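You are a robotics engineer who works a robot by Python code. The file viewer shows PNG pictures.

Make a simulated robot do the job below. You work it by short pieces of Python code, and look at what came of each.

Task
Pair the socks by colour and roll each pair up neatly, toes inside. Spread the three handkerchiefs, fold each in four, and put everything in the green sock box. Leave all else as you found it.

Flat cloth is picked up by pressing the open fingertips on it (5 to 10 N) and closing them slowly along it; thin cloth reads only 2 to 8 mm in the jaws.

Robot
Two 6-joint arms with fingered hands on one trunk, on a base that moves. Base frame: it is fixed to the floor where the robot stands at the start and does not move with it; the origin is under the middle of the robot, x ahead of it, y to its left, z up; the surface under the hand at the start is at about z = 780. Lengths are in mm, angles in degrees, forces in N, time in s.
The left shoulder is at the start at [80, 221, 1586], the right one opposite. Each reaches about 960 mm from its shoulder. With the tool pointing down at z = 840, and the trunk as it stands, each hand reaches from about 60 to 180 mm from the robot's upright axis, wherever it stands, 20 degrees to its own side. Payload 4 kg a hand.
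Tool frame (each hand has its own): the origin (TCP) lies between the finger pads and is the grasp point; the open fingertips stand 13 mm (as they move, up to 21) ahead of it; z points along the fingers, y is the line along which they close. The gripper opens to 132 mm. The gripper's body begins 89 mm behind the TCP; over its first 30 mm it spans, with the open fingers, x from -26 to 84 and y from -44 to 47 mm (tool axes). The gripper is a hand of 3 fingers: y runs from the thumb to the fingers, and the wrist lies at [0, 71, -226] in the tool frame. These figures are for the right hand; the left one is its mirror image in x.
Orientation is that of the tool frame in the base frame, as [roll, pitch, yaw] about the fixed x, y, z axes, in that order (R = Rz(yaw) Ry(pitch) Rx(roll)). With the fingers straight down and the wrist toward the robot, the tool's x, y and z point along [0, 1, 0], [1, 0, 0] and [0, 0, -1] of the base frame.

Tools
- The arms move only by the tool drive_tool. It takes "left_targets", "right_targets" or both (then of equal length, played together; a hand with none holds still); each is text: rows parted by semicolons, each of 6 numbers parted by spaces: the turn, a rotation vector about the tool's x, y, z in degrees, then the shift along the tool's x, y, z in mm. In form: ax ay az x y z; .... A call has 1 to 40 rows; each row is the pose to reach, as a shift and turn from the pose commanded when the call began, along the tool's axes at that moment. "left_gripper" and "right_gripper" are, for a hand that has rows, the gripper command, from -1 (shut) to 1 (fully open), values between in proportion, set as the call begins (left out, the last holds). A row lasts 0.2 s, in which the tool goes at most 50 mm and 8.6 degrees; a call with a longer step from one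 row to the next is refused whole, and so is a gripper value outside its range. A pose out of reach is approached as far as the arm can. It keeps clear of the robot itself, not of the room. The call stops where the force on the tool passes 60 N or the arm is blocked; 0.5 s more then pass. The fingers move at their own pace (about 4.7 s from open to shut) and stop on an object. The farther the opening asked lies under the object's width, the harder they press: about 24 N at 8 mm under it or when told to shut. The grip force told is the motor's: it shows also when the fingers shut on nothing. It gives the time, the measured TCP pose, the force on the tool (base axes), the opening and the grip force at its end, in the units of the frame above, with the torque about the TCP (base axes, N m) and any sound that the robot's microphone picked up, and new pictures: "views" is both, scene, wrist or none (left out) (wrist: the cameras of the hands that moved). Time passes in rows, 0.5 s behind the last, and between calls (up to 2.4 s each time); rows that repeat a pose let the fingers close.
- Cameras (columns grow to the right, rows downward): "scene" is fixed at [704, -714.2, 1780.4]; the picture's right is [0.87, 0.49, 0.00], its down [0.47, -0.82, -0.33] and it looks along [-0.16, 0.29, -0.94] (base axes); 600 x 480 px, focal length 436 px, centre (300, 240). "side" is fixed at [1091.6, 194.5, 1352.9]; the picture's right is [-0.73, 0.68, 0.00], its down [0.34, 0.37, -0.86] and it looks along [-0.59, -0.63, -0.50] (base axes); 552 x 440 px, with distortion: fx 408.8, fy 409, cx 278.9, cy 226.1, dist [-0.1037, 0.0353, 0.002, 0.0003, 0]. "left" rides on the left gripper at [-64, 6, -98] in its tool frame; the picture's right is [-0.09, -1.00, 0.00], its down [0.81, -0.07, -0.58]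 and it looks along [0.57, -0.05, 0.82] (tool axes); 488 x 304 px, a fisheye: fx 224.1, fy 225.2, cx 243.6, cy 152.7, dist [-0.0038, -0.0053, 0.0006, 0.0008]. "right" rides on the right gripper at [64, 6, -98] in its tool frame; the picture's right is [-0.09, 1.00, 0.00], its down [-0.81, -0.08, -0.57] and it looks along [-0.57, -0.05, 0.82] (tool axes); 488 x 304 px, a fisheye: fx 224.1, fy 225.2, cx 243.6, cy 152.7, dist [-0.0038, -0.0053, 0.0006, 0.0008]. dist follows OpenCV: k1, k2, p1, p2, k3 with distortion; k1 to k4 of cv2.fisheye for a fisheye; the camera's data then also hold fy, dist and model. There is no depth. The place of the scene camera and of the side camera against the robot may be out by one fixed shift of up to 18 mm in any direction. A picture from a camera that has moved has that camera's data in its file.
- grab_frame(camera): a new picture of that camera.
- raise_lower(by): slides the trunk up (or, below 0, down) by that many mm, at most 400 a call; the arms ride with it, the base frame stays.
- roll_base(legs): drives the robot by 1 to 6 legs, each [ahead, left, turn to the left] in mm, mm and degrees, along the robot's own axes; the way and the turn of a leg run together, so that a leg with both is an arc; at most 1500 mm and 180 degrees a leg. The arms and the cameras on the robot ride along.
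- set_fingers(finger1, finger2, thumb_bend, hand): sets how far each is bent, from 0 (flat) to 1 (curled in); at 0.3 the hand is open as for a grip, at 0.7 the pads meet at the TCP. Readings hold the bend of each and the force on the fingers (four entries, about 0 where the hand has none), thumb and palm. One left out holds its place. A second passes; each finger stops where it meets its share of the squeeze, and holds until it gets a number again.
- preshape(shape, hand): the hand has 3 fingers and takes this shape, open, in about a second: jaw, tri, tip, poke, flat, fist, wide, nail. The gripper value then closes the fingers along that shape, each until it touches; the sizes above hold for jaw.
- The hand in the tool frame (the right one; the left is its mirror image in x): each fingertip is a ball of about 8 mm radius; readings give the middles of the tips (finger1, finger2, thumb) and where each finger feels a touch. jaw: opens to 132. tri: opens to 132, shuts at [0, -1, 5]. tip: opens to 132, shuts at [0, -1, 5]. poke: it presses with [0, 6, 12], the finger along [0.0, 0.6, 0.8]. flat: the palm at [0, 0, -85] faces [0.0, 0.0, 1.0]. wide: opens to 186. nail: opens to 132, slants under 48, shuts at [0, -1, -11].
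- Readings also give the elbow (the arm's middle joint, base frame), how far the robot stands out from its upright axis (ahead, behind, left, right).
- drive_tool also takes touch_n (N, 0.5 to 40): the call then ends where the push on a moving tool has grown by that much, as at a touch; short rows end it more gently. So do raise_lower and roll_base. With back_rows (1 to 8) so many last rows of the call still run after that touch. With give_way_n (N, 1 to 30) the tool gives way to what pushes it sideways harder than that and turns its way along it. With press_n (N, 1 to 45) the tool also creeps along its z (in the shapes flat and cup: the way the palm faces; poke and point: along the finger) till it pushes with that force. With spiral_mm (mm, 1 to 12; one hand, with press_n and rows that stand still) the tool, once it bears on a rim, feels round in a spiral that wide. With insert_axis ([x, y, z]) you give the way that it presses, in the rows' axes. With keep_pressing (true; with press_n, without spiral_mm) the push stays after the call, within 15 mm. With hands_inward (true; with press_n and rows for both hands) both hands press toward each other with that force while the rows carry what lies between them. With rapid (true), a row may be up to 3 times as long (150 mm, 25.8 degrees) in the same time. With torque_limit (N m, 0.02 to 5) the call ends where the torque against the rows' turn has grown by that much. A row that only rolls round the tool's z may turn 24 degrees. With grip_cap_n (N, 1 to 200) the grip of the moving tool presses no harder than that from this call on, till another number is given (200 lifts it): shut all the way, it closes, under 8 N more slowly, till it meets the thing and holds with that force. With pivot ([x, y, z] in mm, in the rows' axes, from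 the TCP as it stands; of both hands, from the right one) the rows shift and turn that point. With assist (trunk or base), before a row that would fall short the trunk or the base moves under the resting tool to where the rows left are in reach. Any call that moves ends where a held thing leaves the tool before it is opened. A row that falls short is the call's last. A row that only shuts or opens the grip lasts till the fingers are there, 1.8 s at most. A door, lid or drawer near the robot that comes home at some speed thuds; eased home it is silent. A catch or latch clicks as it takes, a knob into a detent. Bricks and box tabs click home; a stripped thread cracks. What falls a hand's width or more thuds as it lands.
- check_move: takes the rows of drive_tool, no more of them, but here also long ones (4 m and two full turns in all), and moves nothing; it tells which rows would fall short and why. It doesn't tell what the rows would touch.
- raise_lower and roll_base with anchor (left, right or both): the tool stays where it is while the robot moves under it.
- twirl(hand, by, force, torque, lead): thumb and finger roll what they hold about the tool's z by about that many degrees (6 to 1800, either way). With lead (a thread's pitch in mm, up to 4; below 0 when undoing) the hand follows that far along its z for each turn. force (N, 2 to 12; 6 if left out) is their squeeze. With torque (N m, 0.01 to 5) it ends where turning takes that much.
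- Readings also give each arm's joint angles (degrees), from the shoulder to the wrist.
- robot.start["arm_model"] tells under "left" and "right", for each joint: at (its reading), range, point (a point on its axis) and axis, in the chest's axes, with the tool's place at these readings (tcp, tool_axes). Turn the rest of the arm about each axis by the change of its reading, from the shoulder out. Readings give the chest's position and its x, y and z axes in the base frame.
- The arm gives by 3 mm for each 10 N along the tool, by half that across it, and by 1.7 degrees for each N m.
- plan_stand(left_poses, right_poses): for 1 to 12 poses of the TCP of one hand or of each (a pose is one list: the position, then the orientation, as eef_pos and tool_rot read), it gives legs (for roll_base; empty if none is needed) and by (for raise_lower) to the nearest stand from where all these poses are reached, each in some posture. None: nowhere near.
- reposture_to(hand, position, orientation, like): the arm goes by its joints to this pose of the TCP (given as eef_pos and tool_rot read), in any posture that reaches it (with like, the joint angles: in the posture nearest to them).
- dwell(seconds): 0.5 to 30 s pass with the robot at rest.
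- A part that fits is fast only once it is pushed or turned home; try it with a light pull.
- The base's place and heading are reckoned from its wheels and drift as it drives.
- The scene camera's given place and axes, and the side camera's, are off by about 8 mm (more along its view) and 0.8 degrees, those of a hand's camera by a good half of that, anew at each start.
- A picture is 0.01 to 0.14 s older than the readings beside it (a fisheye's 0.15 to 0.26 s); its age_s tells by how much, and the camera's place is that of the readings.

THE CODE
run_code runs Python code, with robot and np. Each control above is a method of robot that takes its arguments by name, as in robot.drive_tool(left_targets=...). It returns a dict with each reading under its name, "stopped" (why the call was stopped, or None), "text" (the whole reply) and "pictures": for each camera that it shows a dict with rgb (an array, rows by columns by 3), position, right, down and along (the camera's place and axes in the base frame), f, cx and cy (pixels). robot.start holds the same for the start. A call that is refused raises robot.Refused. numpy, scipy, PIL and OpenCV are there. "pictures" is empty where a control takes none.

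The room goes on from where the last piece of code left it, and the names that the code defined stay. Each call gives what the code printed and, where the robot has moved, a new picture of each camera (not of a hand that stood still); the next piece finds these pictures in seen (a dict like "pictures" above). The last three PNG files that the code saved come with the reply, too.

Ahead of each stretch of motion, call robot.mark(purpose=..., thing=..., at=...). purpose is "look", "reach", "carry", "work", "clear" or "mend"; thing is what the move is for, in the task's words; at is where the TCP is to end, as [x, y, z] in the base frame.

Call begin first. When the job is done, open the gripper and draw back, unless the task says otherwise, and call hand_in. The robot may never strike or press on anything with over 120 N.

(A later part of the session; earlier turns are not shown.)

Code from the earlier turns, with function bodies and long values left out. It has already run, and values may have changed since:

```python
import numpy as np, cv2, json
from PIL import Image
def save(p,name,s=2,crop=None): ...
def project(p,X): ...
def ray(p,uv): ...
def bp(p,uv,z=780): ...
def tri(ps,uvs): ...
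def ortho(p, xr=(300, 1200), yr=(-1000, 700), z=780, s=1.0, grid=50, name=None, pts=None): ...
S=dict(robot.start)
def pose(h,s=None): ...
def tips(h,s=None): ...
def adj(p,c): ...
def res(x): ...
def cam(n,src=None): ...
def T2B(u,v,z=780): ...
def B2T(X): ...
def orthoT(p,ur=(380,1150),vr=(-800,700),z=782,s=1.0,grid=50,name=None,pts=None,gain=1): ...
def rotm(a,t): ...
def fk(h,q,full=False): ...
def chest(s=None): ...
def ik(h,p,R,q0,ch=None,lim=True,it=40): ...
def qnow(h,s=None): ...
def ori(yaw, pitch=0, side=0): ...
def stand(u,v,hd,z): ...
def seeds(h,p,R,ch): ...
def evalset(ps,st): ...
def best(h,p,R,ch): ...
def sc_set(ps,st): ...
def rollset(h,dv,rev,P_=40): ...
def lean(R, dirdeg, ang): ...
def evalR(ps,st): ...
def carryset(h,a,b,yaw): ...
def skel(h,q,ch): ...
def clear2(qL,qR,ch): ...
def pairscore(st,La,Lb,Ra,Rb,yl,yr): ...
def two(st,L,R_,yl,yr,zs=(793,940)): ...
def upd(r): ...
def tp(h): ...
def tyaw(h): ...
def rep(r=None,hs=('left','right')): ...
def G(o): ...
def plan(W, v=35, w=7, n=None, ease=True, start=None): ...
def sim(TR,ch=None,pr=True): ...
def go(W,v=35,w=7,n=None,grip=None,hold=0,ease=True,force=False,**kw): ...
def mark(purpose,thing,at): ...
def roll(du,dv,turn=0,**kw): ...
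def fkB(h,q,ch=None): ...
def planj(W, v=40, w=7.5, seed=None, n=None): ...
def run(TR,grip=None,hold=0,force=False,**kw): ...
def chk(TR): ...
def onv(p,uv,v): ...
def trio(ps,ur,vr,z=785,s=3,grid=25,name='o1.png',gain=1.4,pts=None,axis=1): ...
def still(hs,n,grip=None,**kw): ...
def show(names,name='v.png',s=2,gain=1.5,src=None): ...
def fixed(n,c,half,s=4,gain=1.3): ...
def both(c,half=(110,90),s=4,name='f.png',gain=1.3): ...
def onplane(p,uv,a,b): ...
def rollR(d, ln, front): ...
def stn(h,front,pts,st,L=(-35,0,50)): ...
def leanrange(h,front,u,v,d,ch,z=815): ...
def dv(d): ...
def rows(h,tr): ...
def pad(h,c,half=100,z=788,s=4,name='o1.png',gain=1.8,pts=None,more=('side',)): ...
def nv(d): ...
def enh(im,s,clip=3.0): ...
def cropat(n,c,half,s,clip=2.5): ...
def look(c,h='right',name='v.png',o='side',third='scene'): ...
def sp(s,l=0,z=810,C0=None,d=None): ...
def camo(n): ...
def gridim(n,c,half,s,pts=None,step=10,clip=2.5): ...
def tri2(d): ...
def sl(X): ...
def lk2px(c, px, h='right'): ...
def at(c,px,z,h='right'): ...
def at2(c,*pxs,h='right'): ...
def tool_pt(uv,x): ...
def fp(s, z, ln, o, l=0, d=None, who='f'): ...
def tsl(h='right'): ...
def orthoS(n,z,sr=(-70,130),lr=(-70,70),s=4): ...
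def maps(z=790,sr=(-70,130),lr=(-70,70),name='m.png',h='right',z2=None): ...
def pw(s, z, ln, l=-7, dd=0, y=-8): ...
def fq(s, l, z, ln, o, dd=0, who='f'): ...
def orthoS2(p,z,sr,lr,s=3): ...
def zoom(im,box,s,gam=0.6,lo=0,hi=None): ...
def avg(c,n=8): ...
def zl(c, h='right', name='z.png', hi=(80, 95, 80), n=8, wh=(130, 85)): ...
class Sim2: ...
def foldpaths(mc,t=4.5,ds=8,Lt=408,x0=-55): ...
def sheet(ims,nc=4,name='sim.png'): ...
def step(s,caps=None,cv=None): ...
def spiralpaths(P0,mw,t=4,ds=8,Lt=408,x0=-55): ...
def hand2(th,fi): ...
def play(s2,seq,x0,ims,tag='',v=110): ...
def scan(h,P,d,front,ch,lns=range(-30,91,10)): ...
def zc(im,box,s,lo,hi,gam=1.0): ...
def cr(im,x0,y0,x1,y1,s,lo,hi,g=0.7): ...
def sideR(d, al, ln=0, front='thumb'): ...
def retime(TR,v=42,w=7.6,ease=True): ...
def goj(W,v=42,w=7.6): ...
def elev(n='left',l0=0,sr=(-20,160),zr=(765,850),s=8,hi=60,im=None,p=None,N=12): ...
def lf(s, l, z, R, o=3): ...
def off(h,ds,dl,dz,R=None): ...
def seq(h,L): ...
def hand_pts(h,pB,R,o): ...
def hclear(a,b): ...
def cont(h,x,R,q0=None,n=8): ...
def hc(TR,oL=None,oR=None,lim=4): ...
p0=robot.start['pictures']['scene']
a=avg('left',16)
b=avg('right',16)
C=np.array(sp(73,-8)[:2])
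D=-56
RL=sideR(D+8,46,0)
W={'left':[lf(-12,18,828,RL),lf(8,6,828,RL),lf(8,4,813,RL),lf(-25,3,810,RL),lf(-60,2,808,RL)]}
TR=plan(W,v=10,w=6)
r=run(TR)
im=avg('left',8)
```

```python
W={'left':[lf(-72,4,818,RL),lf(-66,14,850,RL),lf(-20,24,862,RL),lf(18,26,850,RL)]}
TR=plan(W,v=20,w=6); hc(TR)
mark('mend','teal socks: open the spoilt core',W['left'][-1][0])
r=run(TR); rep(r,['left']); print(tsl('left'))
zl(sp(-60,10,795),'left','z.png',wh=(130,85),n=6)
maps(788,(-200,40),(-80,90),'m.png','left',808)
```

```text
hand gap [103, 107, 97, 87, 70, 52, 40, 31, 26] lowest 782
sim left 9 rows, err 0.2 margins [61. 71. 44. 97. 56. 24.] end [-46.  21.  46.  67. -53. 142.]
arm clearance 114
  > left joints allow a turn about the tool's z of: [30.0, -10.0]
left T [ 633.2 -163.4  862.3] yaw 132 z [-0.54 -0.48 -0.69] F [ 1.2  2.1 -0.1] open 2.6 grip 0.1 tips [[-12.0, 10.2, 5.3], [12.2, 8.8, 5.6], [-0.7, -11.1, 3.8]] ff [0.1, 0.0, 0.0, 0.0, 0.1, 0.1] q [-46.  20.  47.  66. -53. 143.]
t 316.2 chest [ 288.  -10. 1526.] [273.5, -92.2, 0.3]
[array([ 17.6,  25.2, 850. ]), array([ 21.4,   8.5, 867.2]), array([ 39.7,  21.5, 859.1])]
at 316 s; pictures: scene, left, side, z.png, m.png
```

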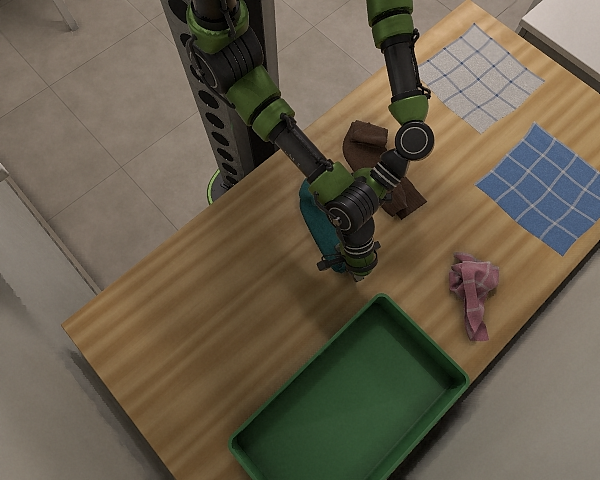

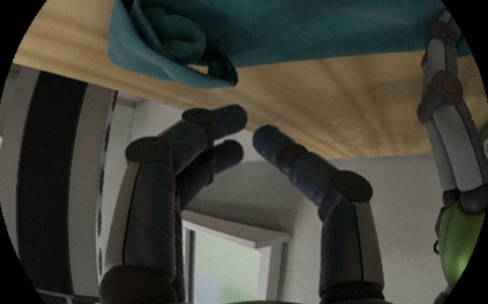

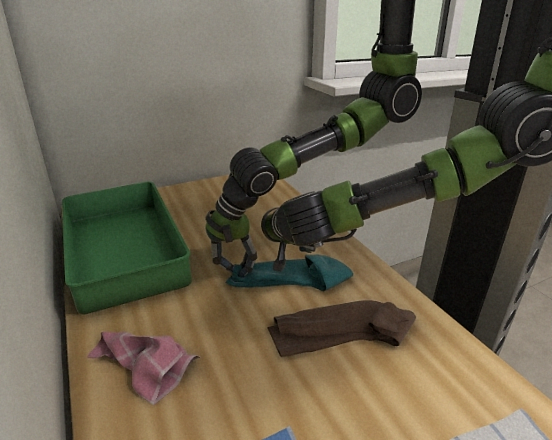

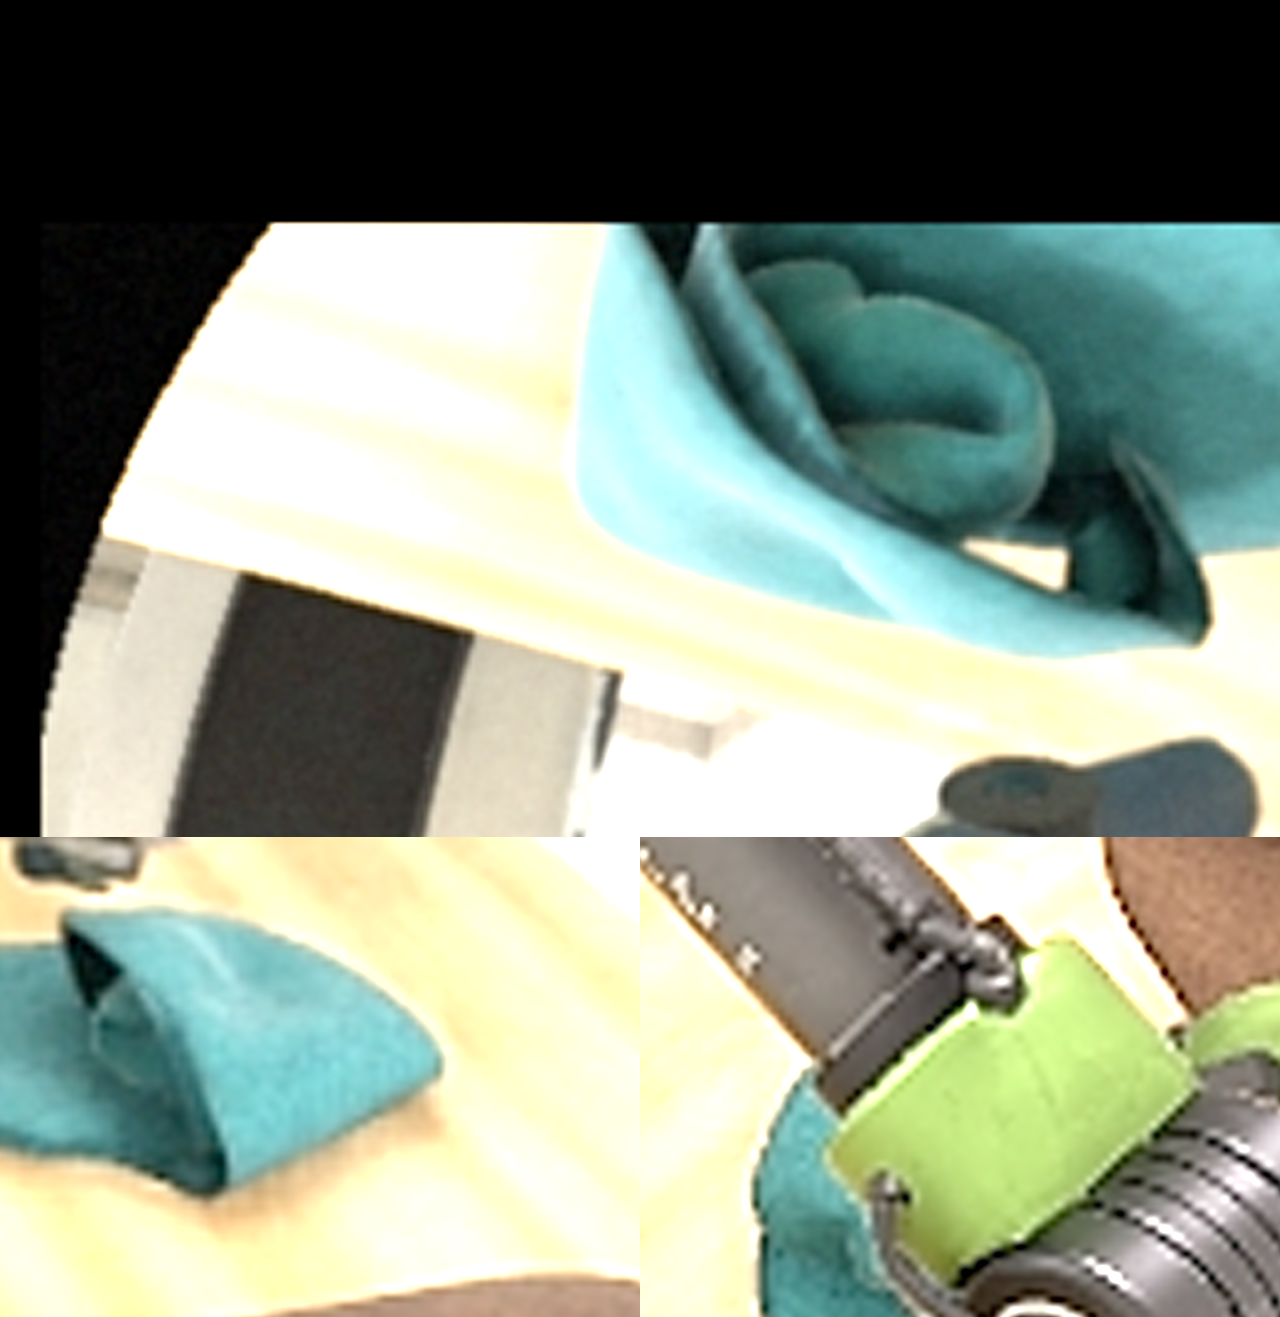

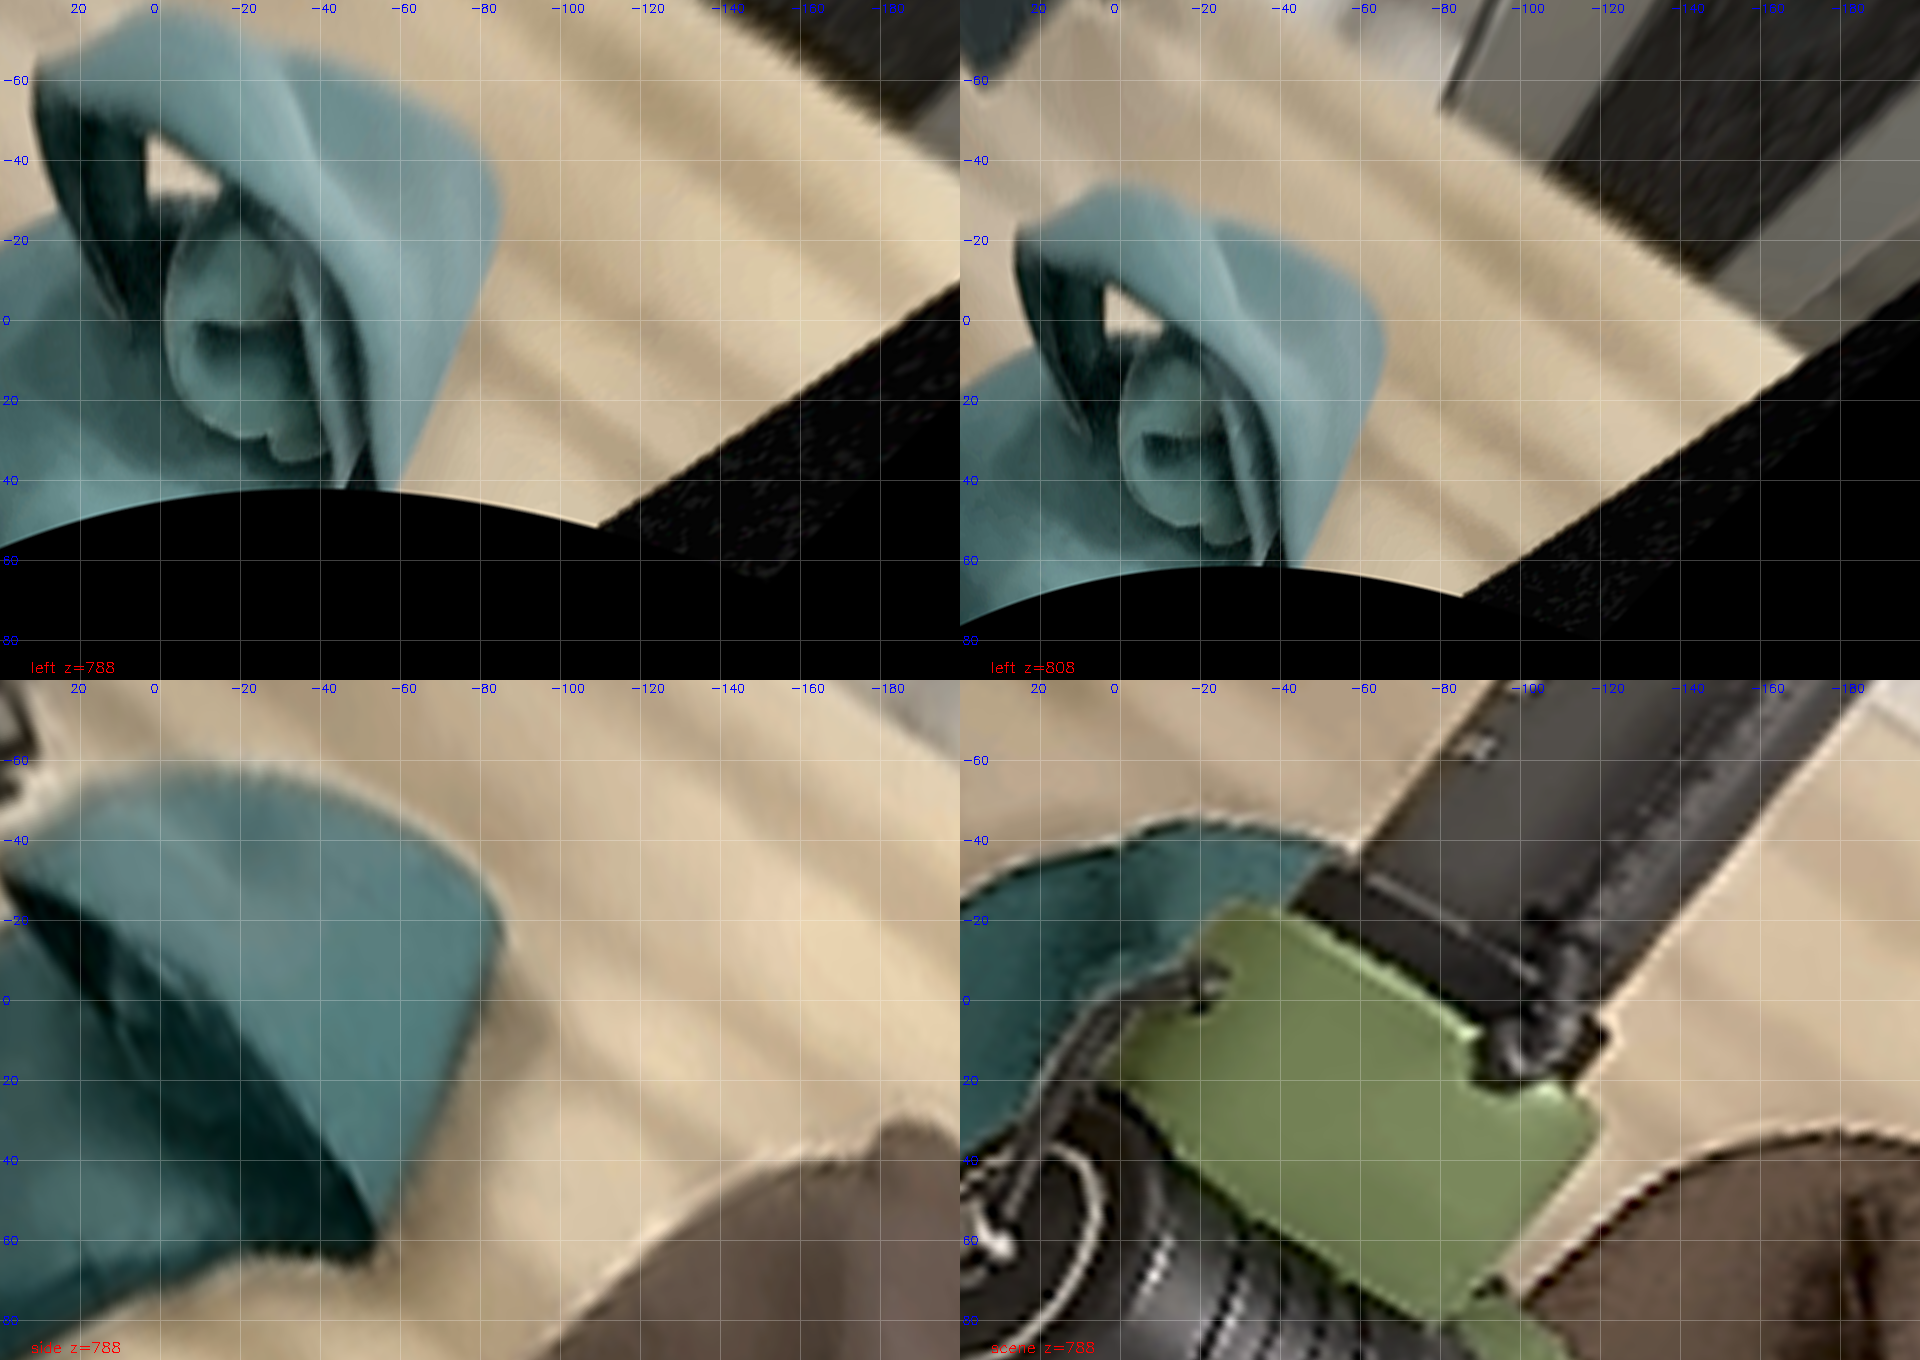

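```python
C=np.array(sp(-30,12)[:2]); D=-76; print(C,tsl(),tsl('left'))
def arcW(p0,p1,h,ths):
    p0=np.array(p0,float);p1=np.array(p1,float); out=[]
    for t in ths:
        f=(1-np.cos(np.radians(t)))/2; P=p0+(p1-p0)*f; P[2]+=h*np.sin(np.radians(t)); out.append(P)
    return out
p0=sl(B2T(pose('right')[0]+pose('right')[1]@np.array([0,0,4.5]))); print(p0)
ths=[20,45,70,95,120,145,165,180]
PP=arcW(p0,(-76,2,836),104,ths)
Wr=[pw(P[0],P[2],7-20*t/180,l=P[1],dd=57*(1-min(1,max(0,(t-20)/140))),y=0) for P,t in zip(PP,ths)]
for (x,R),P in zip(Wr,PP): print(P.round(),np.round(x),best('right',T2B(*x),R,chest())[0].round())
Wl=[((655,-90,885),sideR(-45,44,0)),((675,20,900),sideR(-45,40,0)),((680,130,890),sideR(-45,40,0))]
TRl=plan({'left':Wl},v=40); sim(TRl); hc(TRl)
```

```text
[ 592.13148028 -120.74062067] [array([132.5, 131.8, 792. ]), array([111.8, 142.4, 793.1]), array([128.2, 147.2, 794. ])] [array([ 40.2,  28.7, 850. ]), array([ 49.5,  14.3, 867.2]), array([ 62.2,  32.7, 859.1])]
[126.2 143.4 792.5]
[120. 139. 829.] [ 757. -204.  834.] 20.0
[ 97. 123. 872.] [ 735. -185.  877.] 33.0
[ 60.  97. 905.] [ 701. -155.  909.] 26.0
[ 16.  67. 920.] [ 660. -120.  924.] 23.0
[-25.  37. 915.] [622. -87. 920.] 8.0
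[-58.  15. 892.] [592. -60. 896.] -3.0
[-73.   4. 862.] [579. -48. 867.] -6.0
[-76.   2. 836.] [575. -46. 840.] -4.0
sim left 10 rows, err 0.0 margins [ 63.  76.  48. 100.  31.  24.] end [ -9.  11.  68.  55. -84. 134.]
arm clearance 124
hand gap [34, 47, 72, 100, 126, 155, 187, 221, 251, 267] lowest 782
at 316 s; pictures: none, as the robot has not moved
```

```python
for dd in(0,10,20):
    print(dd,[(ln,)+tuple(round(best('right',T2B(*pw(s,z,ln,l=l,dd=dd,y=0)[0]),rollR(D+dd,ln,'thumb'),chest())[0]) for s,l,z in((-58,15,892),(-76,2,836),(-70,2,810))) for ln in(-10,0,10,20)])
print(best('right',T2B(*Wr[-2][0]),Wr[-2][1],chest()))
```

```text
0 [(-10, -7, -2, 2), (0, 1, 6, 10), (10, 9, 15, 20), (20, 18, 25, 29)]
10 [(-10, -2, 2, 6), (0, 6, 10, 15), (10, 14, 19, 24), (20, 21, 28, 32)]
20 [(-10, 4, 7, 11), (0, 11, 15, 19), (10, 19, 24, 28), (20, 24, 31, 36)]
(np.float64(-6.365981425211274), array([ -47.45445423,  -12.88601729,   96.0537681 ,  -35.84743752,
       -121.36598143,  -48.26591984]))
at 316 s; pictures: none, as the robot has not moved
```

```python
def merge(A,B,da=0,db=0):
    # play two one-hand paths together, each after a wait of so many rows
    out={}
    for T_,d in((A,da),(B,db)):
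        for h,t in T_.items(): out[h]=[pose(h)]*d+list(t)
    N=max(len(t) for t in out.values())
    return {h:t+[t[-1]]*(N-len(t)) for h,t in out.items()}
Wr=[pw(P[0],P[2],7+5*t/180,l=P[1],dd=57-51*min(1,max(0,(t-20)/140)),y=0) for P,t in zip(PP,ths)]
TRr=plan({'right':Wr},v=24,w=6)
TR=merge(TRl,TRr,0,4); hc(TR)
mark('work','teal socks: wrap the cuffs over the roll',Wr[-1][0])
r=run(TR); rep(r); print(tsl())
zl(sp(0,0,805),'right','z.png',wh=(130,85),n=6)
a=avg('left',6); b=avg('side',6)
Image.fromarray(np.hstack([cr(a,150,40,340,190,5,0,70),cr(b,285,235,360,310,10,0,80)])).save('z2.png')
```

```text
hand gap [34, 47, 72, 100, 130, 163, 189, 212, 231, 237, 227, 217, 209, 201, 193, 181, 171, 159, 151, 144, 142, 142] lowest 782
sim left 22 rows, err 0.0 margins [ 63.  76.  48. 100.  31.  24.] end [ -9.  11.  68.  55. -84. 134.]
sim right 22 rows, err 0.2 margins [ 74.  42.  29. 134.  15.  18.] end [-33. -23. 104. -24. -96. -59.]
arm clearance 125
  > left joints allow a turn about the tool's z of: [60.0, -30.0]
  > right joints allow a turn about the tool's z of: [50.0, -90.0]
left T [679.6 130.4 890.1] yaw 135 z [-0.45 -0.46 -0.77] F [ 1.3  1.9 -0.7] open 2.6 grip 0.0 tips [[-12.0, 10.2, 5.3], [12.2, 8.8, 5.6], [-0.7, -11.1, 3.8]] ff [0.0, 0.1, 0.1, 0.1, 0.0, 0.0] q [ -9.  10.  69.  55. -84. 134.]
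right T [575.  -47.7 837. ] yaw 110 z [-0.07  0.19 -0.98] F [ 0.6  0.1 -0.5] open 0.0 grip 24.4 tips [[11.6, 6.2, 5.9], [-11.5, 8.6, 5.0], [-0.4, -4.1, 2.5]] ff [0.1, 0.0, 0.1, 0.1, 0.0, 0.0] q [-34. -23. 103. -24. -96. -58.]
t 321.0 chest [ 289.   -9. 1526.] [273.5, -92.2, 0.3]
[array([-81. , -11.3, 832.5]), array([-85.6,  11.5, 833.8]), array([-71.6,   1.8, 833.7])]
at 324 s; pictures: scene, right, left, side, z.png, z2.png
```

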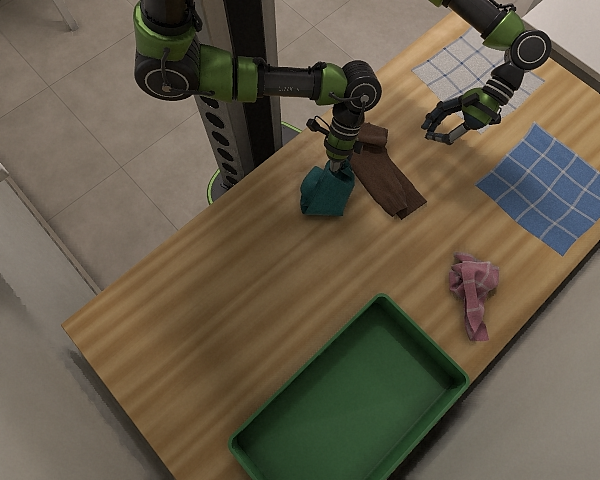

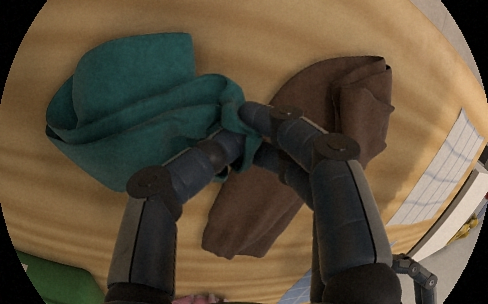

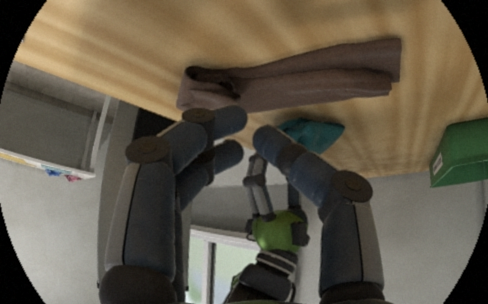

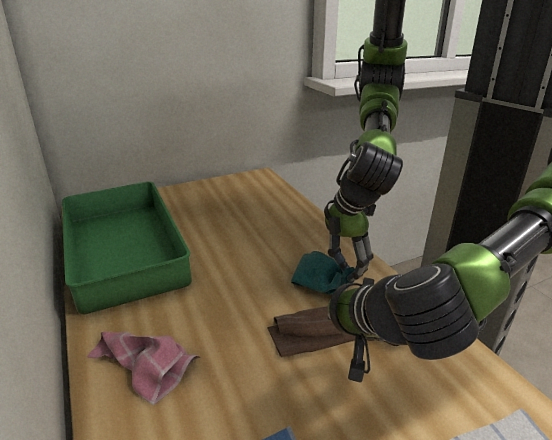

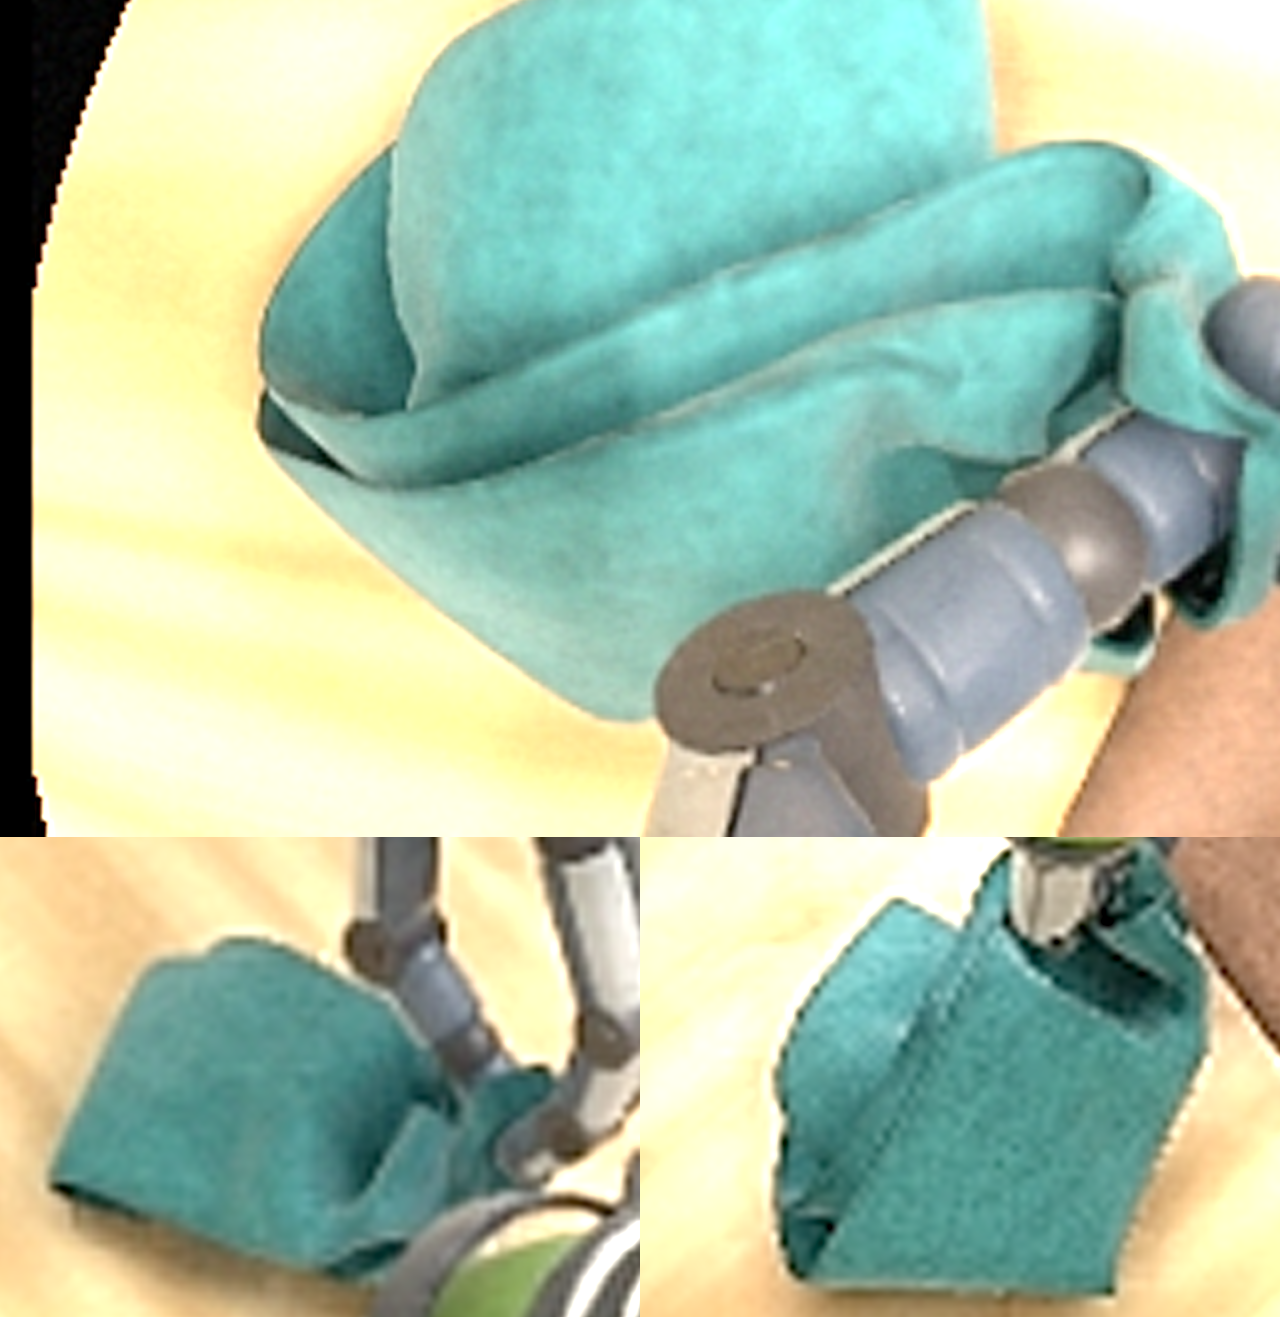

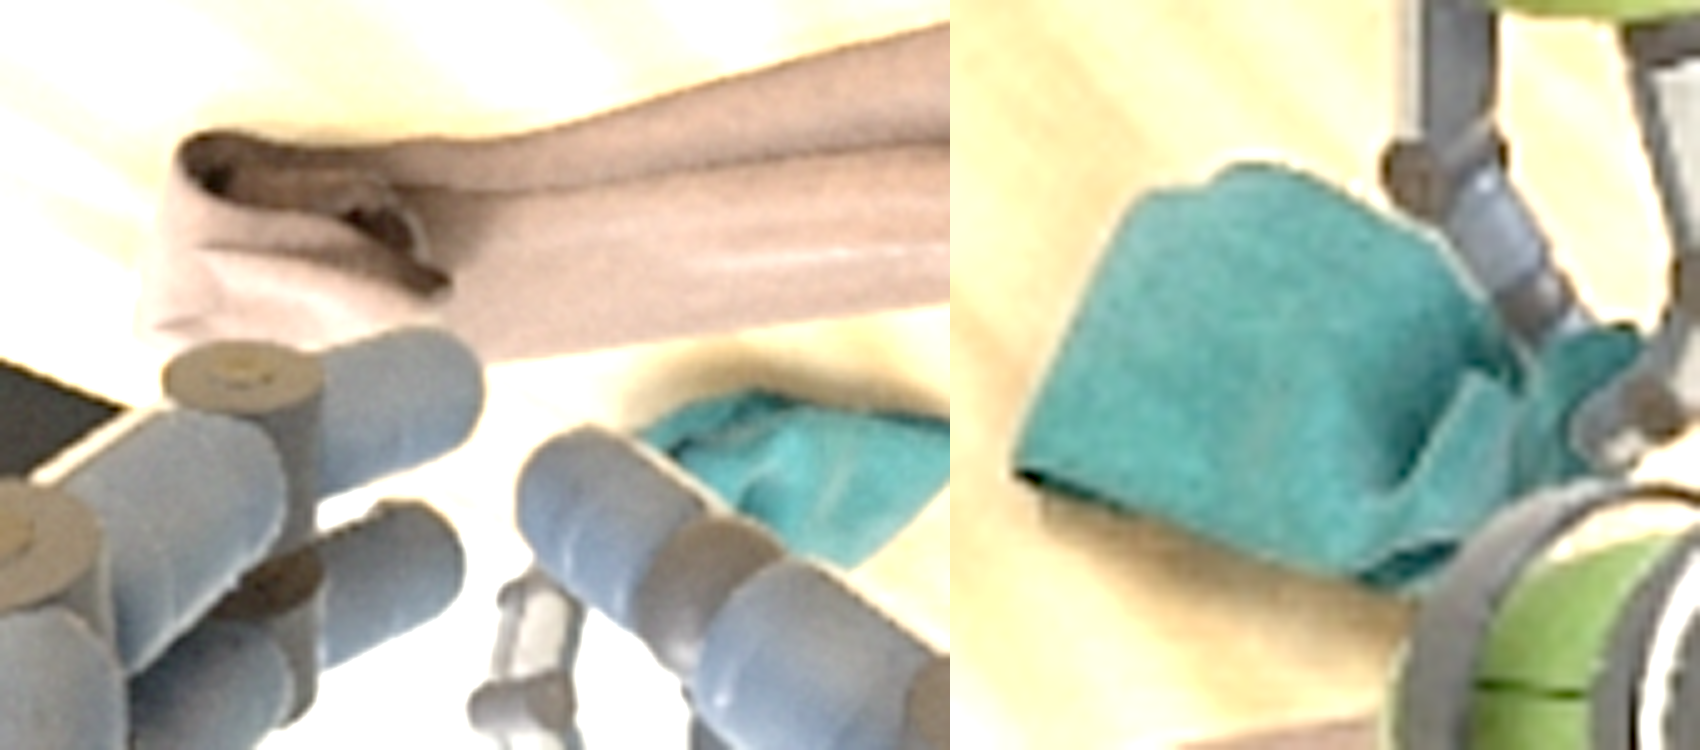

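```python
maps(820,(-110,100),(-90,100),'m.png','right',795)
```

```text
at 324 s; pictures: m.png
```

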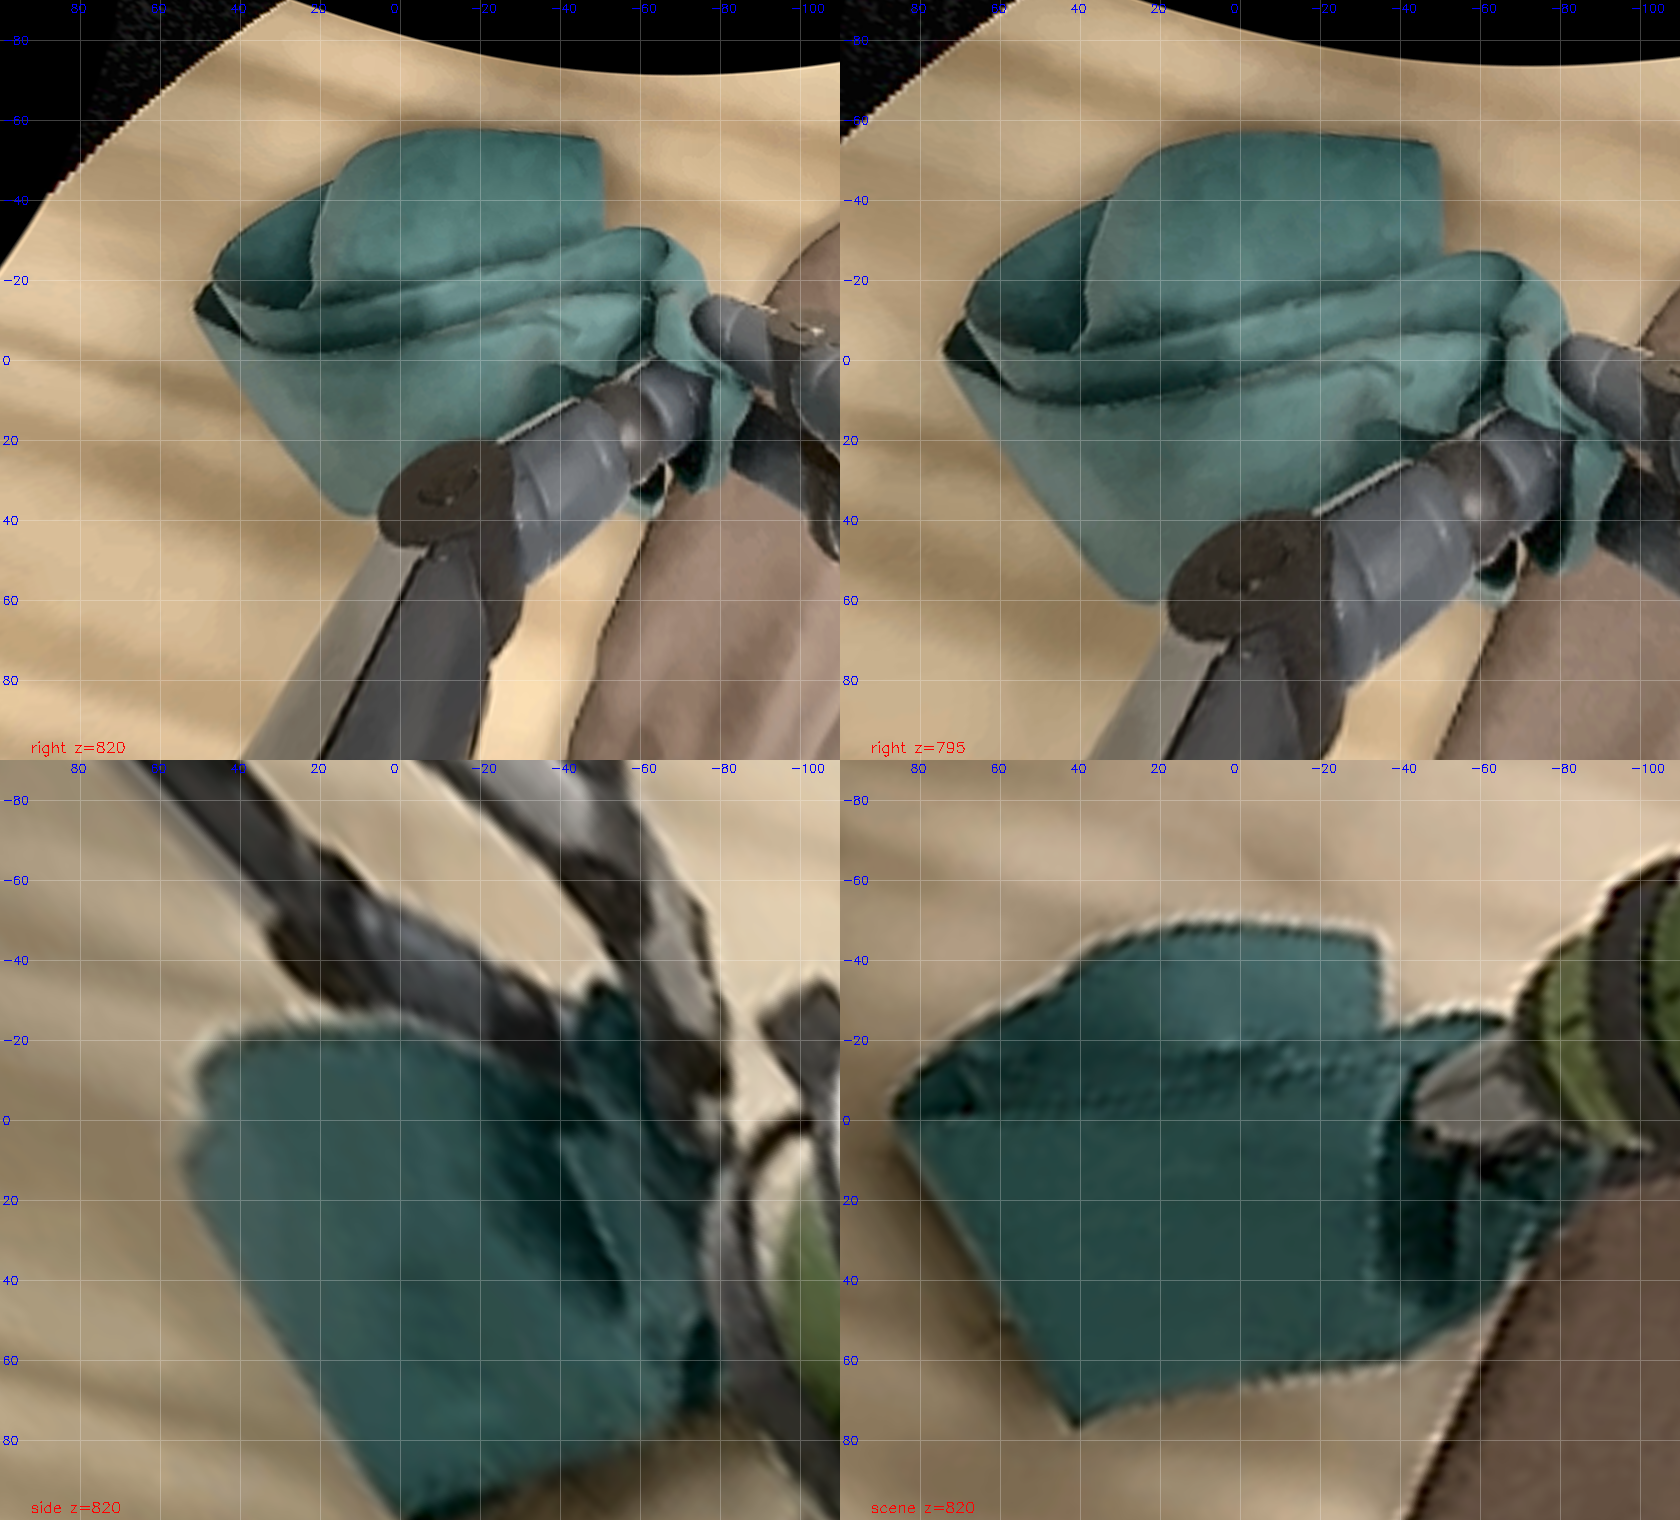

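```python
W={'right':[pw(-92,836,18,l=-18,dd=4,y=0),pw(-112,830,24,l=-30,dd=4,y=0)]}
TR=plan(W,v=9,w=5); hc(TR)
mark('work','teal socks: draw the wrap snug',W['right'][-1][0])
r=run(TR); rep(r,['right']); print(tsl())
zl(sp(-25,-5,810),'right','z.png',wh=(130,85),n=6)
maps(820,(-140,80),(-90,100),'m.png','right',795)
```

```text
hand gap [144, 146, 148, 150, 151, 152, 152, 152] lowest 817
sim right 8 rows, err 0.2 margins [ 72.  39.  41. 141.  20. 114.] end [-35. -27. 105. -13. -87. -55.]
arm clearance 212
  > right joints allow a turn about the tool's z of: [250.0, -80.0]
right T [537.1 -21.1 834.2] yaw 108 z [-0.13  0.39 -0.91] F [ 0.4 -0.8 -0.9] open 0.0 grip 24.0 tips [[11.6, 6.2, 5.9], [-11.5, 8.6, 5.0], [-0.4, -4.1, 2.5]] ff [0.1, 0.0, 0.0, 0.0, 0.0, 0.1] q [-35. -27. 106. -13. -87. -55.]
t 326.0 chest [ 288.   -9. 1526.] [273.5, -92.2, 0.3]
[array([-117.2,  -41.4,  831.3]), array([-120.7,  -18.5,  833.2]), array([-107.3,  -28.7,  830.2])]
at 326 s; pictures: scene, right, side, z.png, m.png
```

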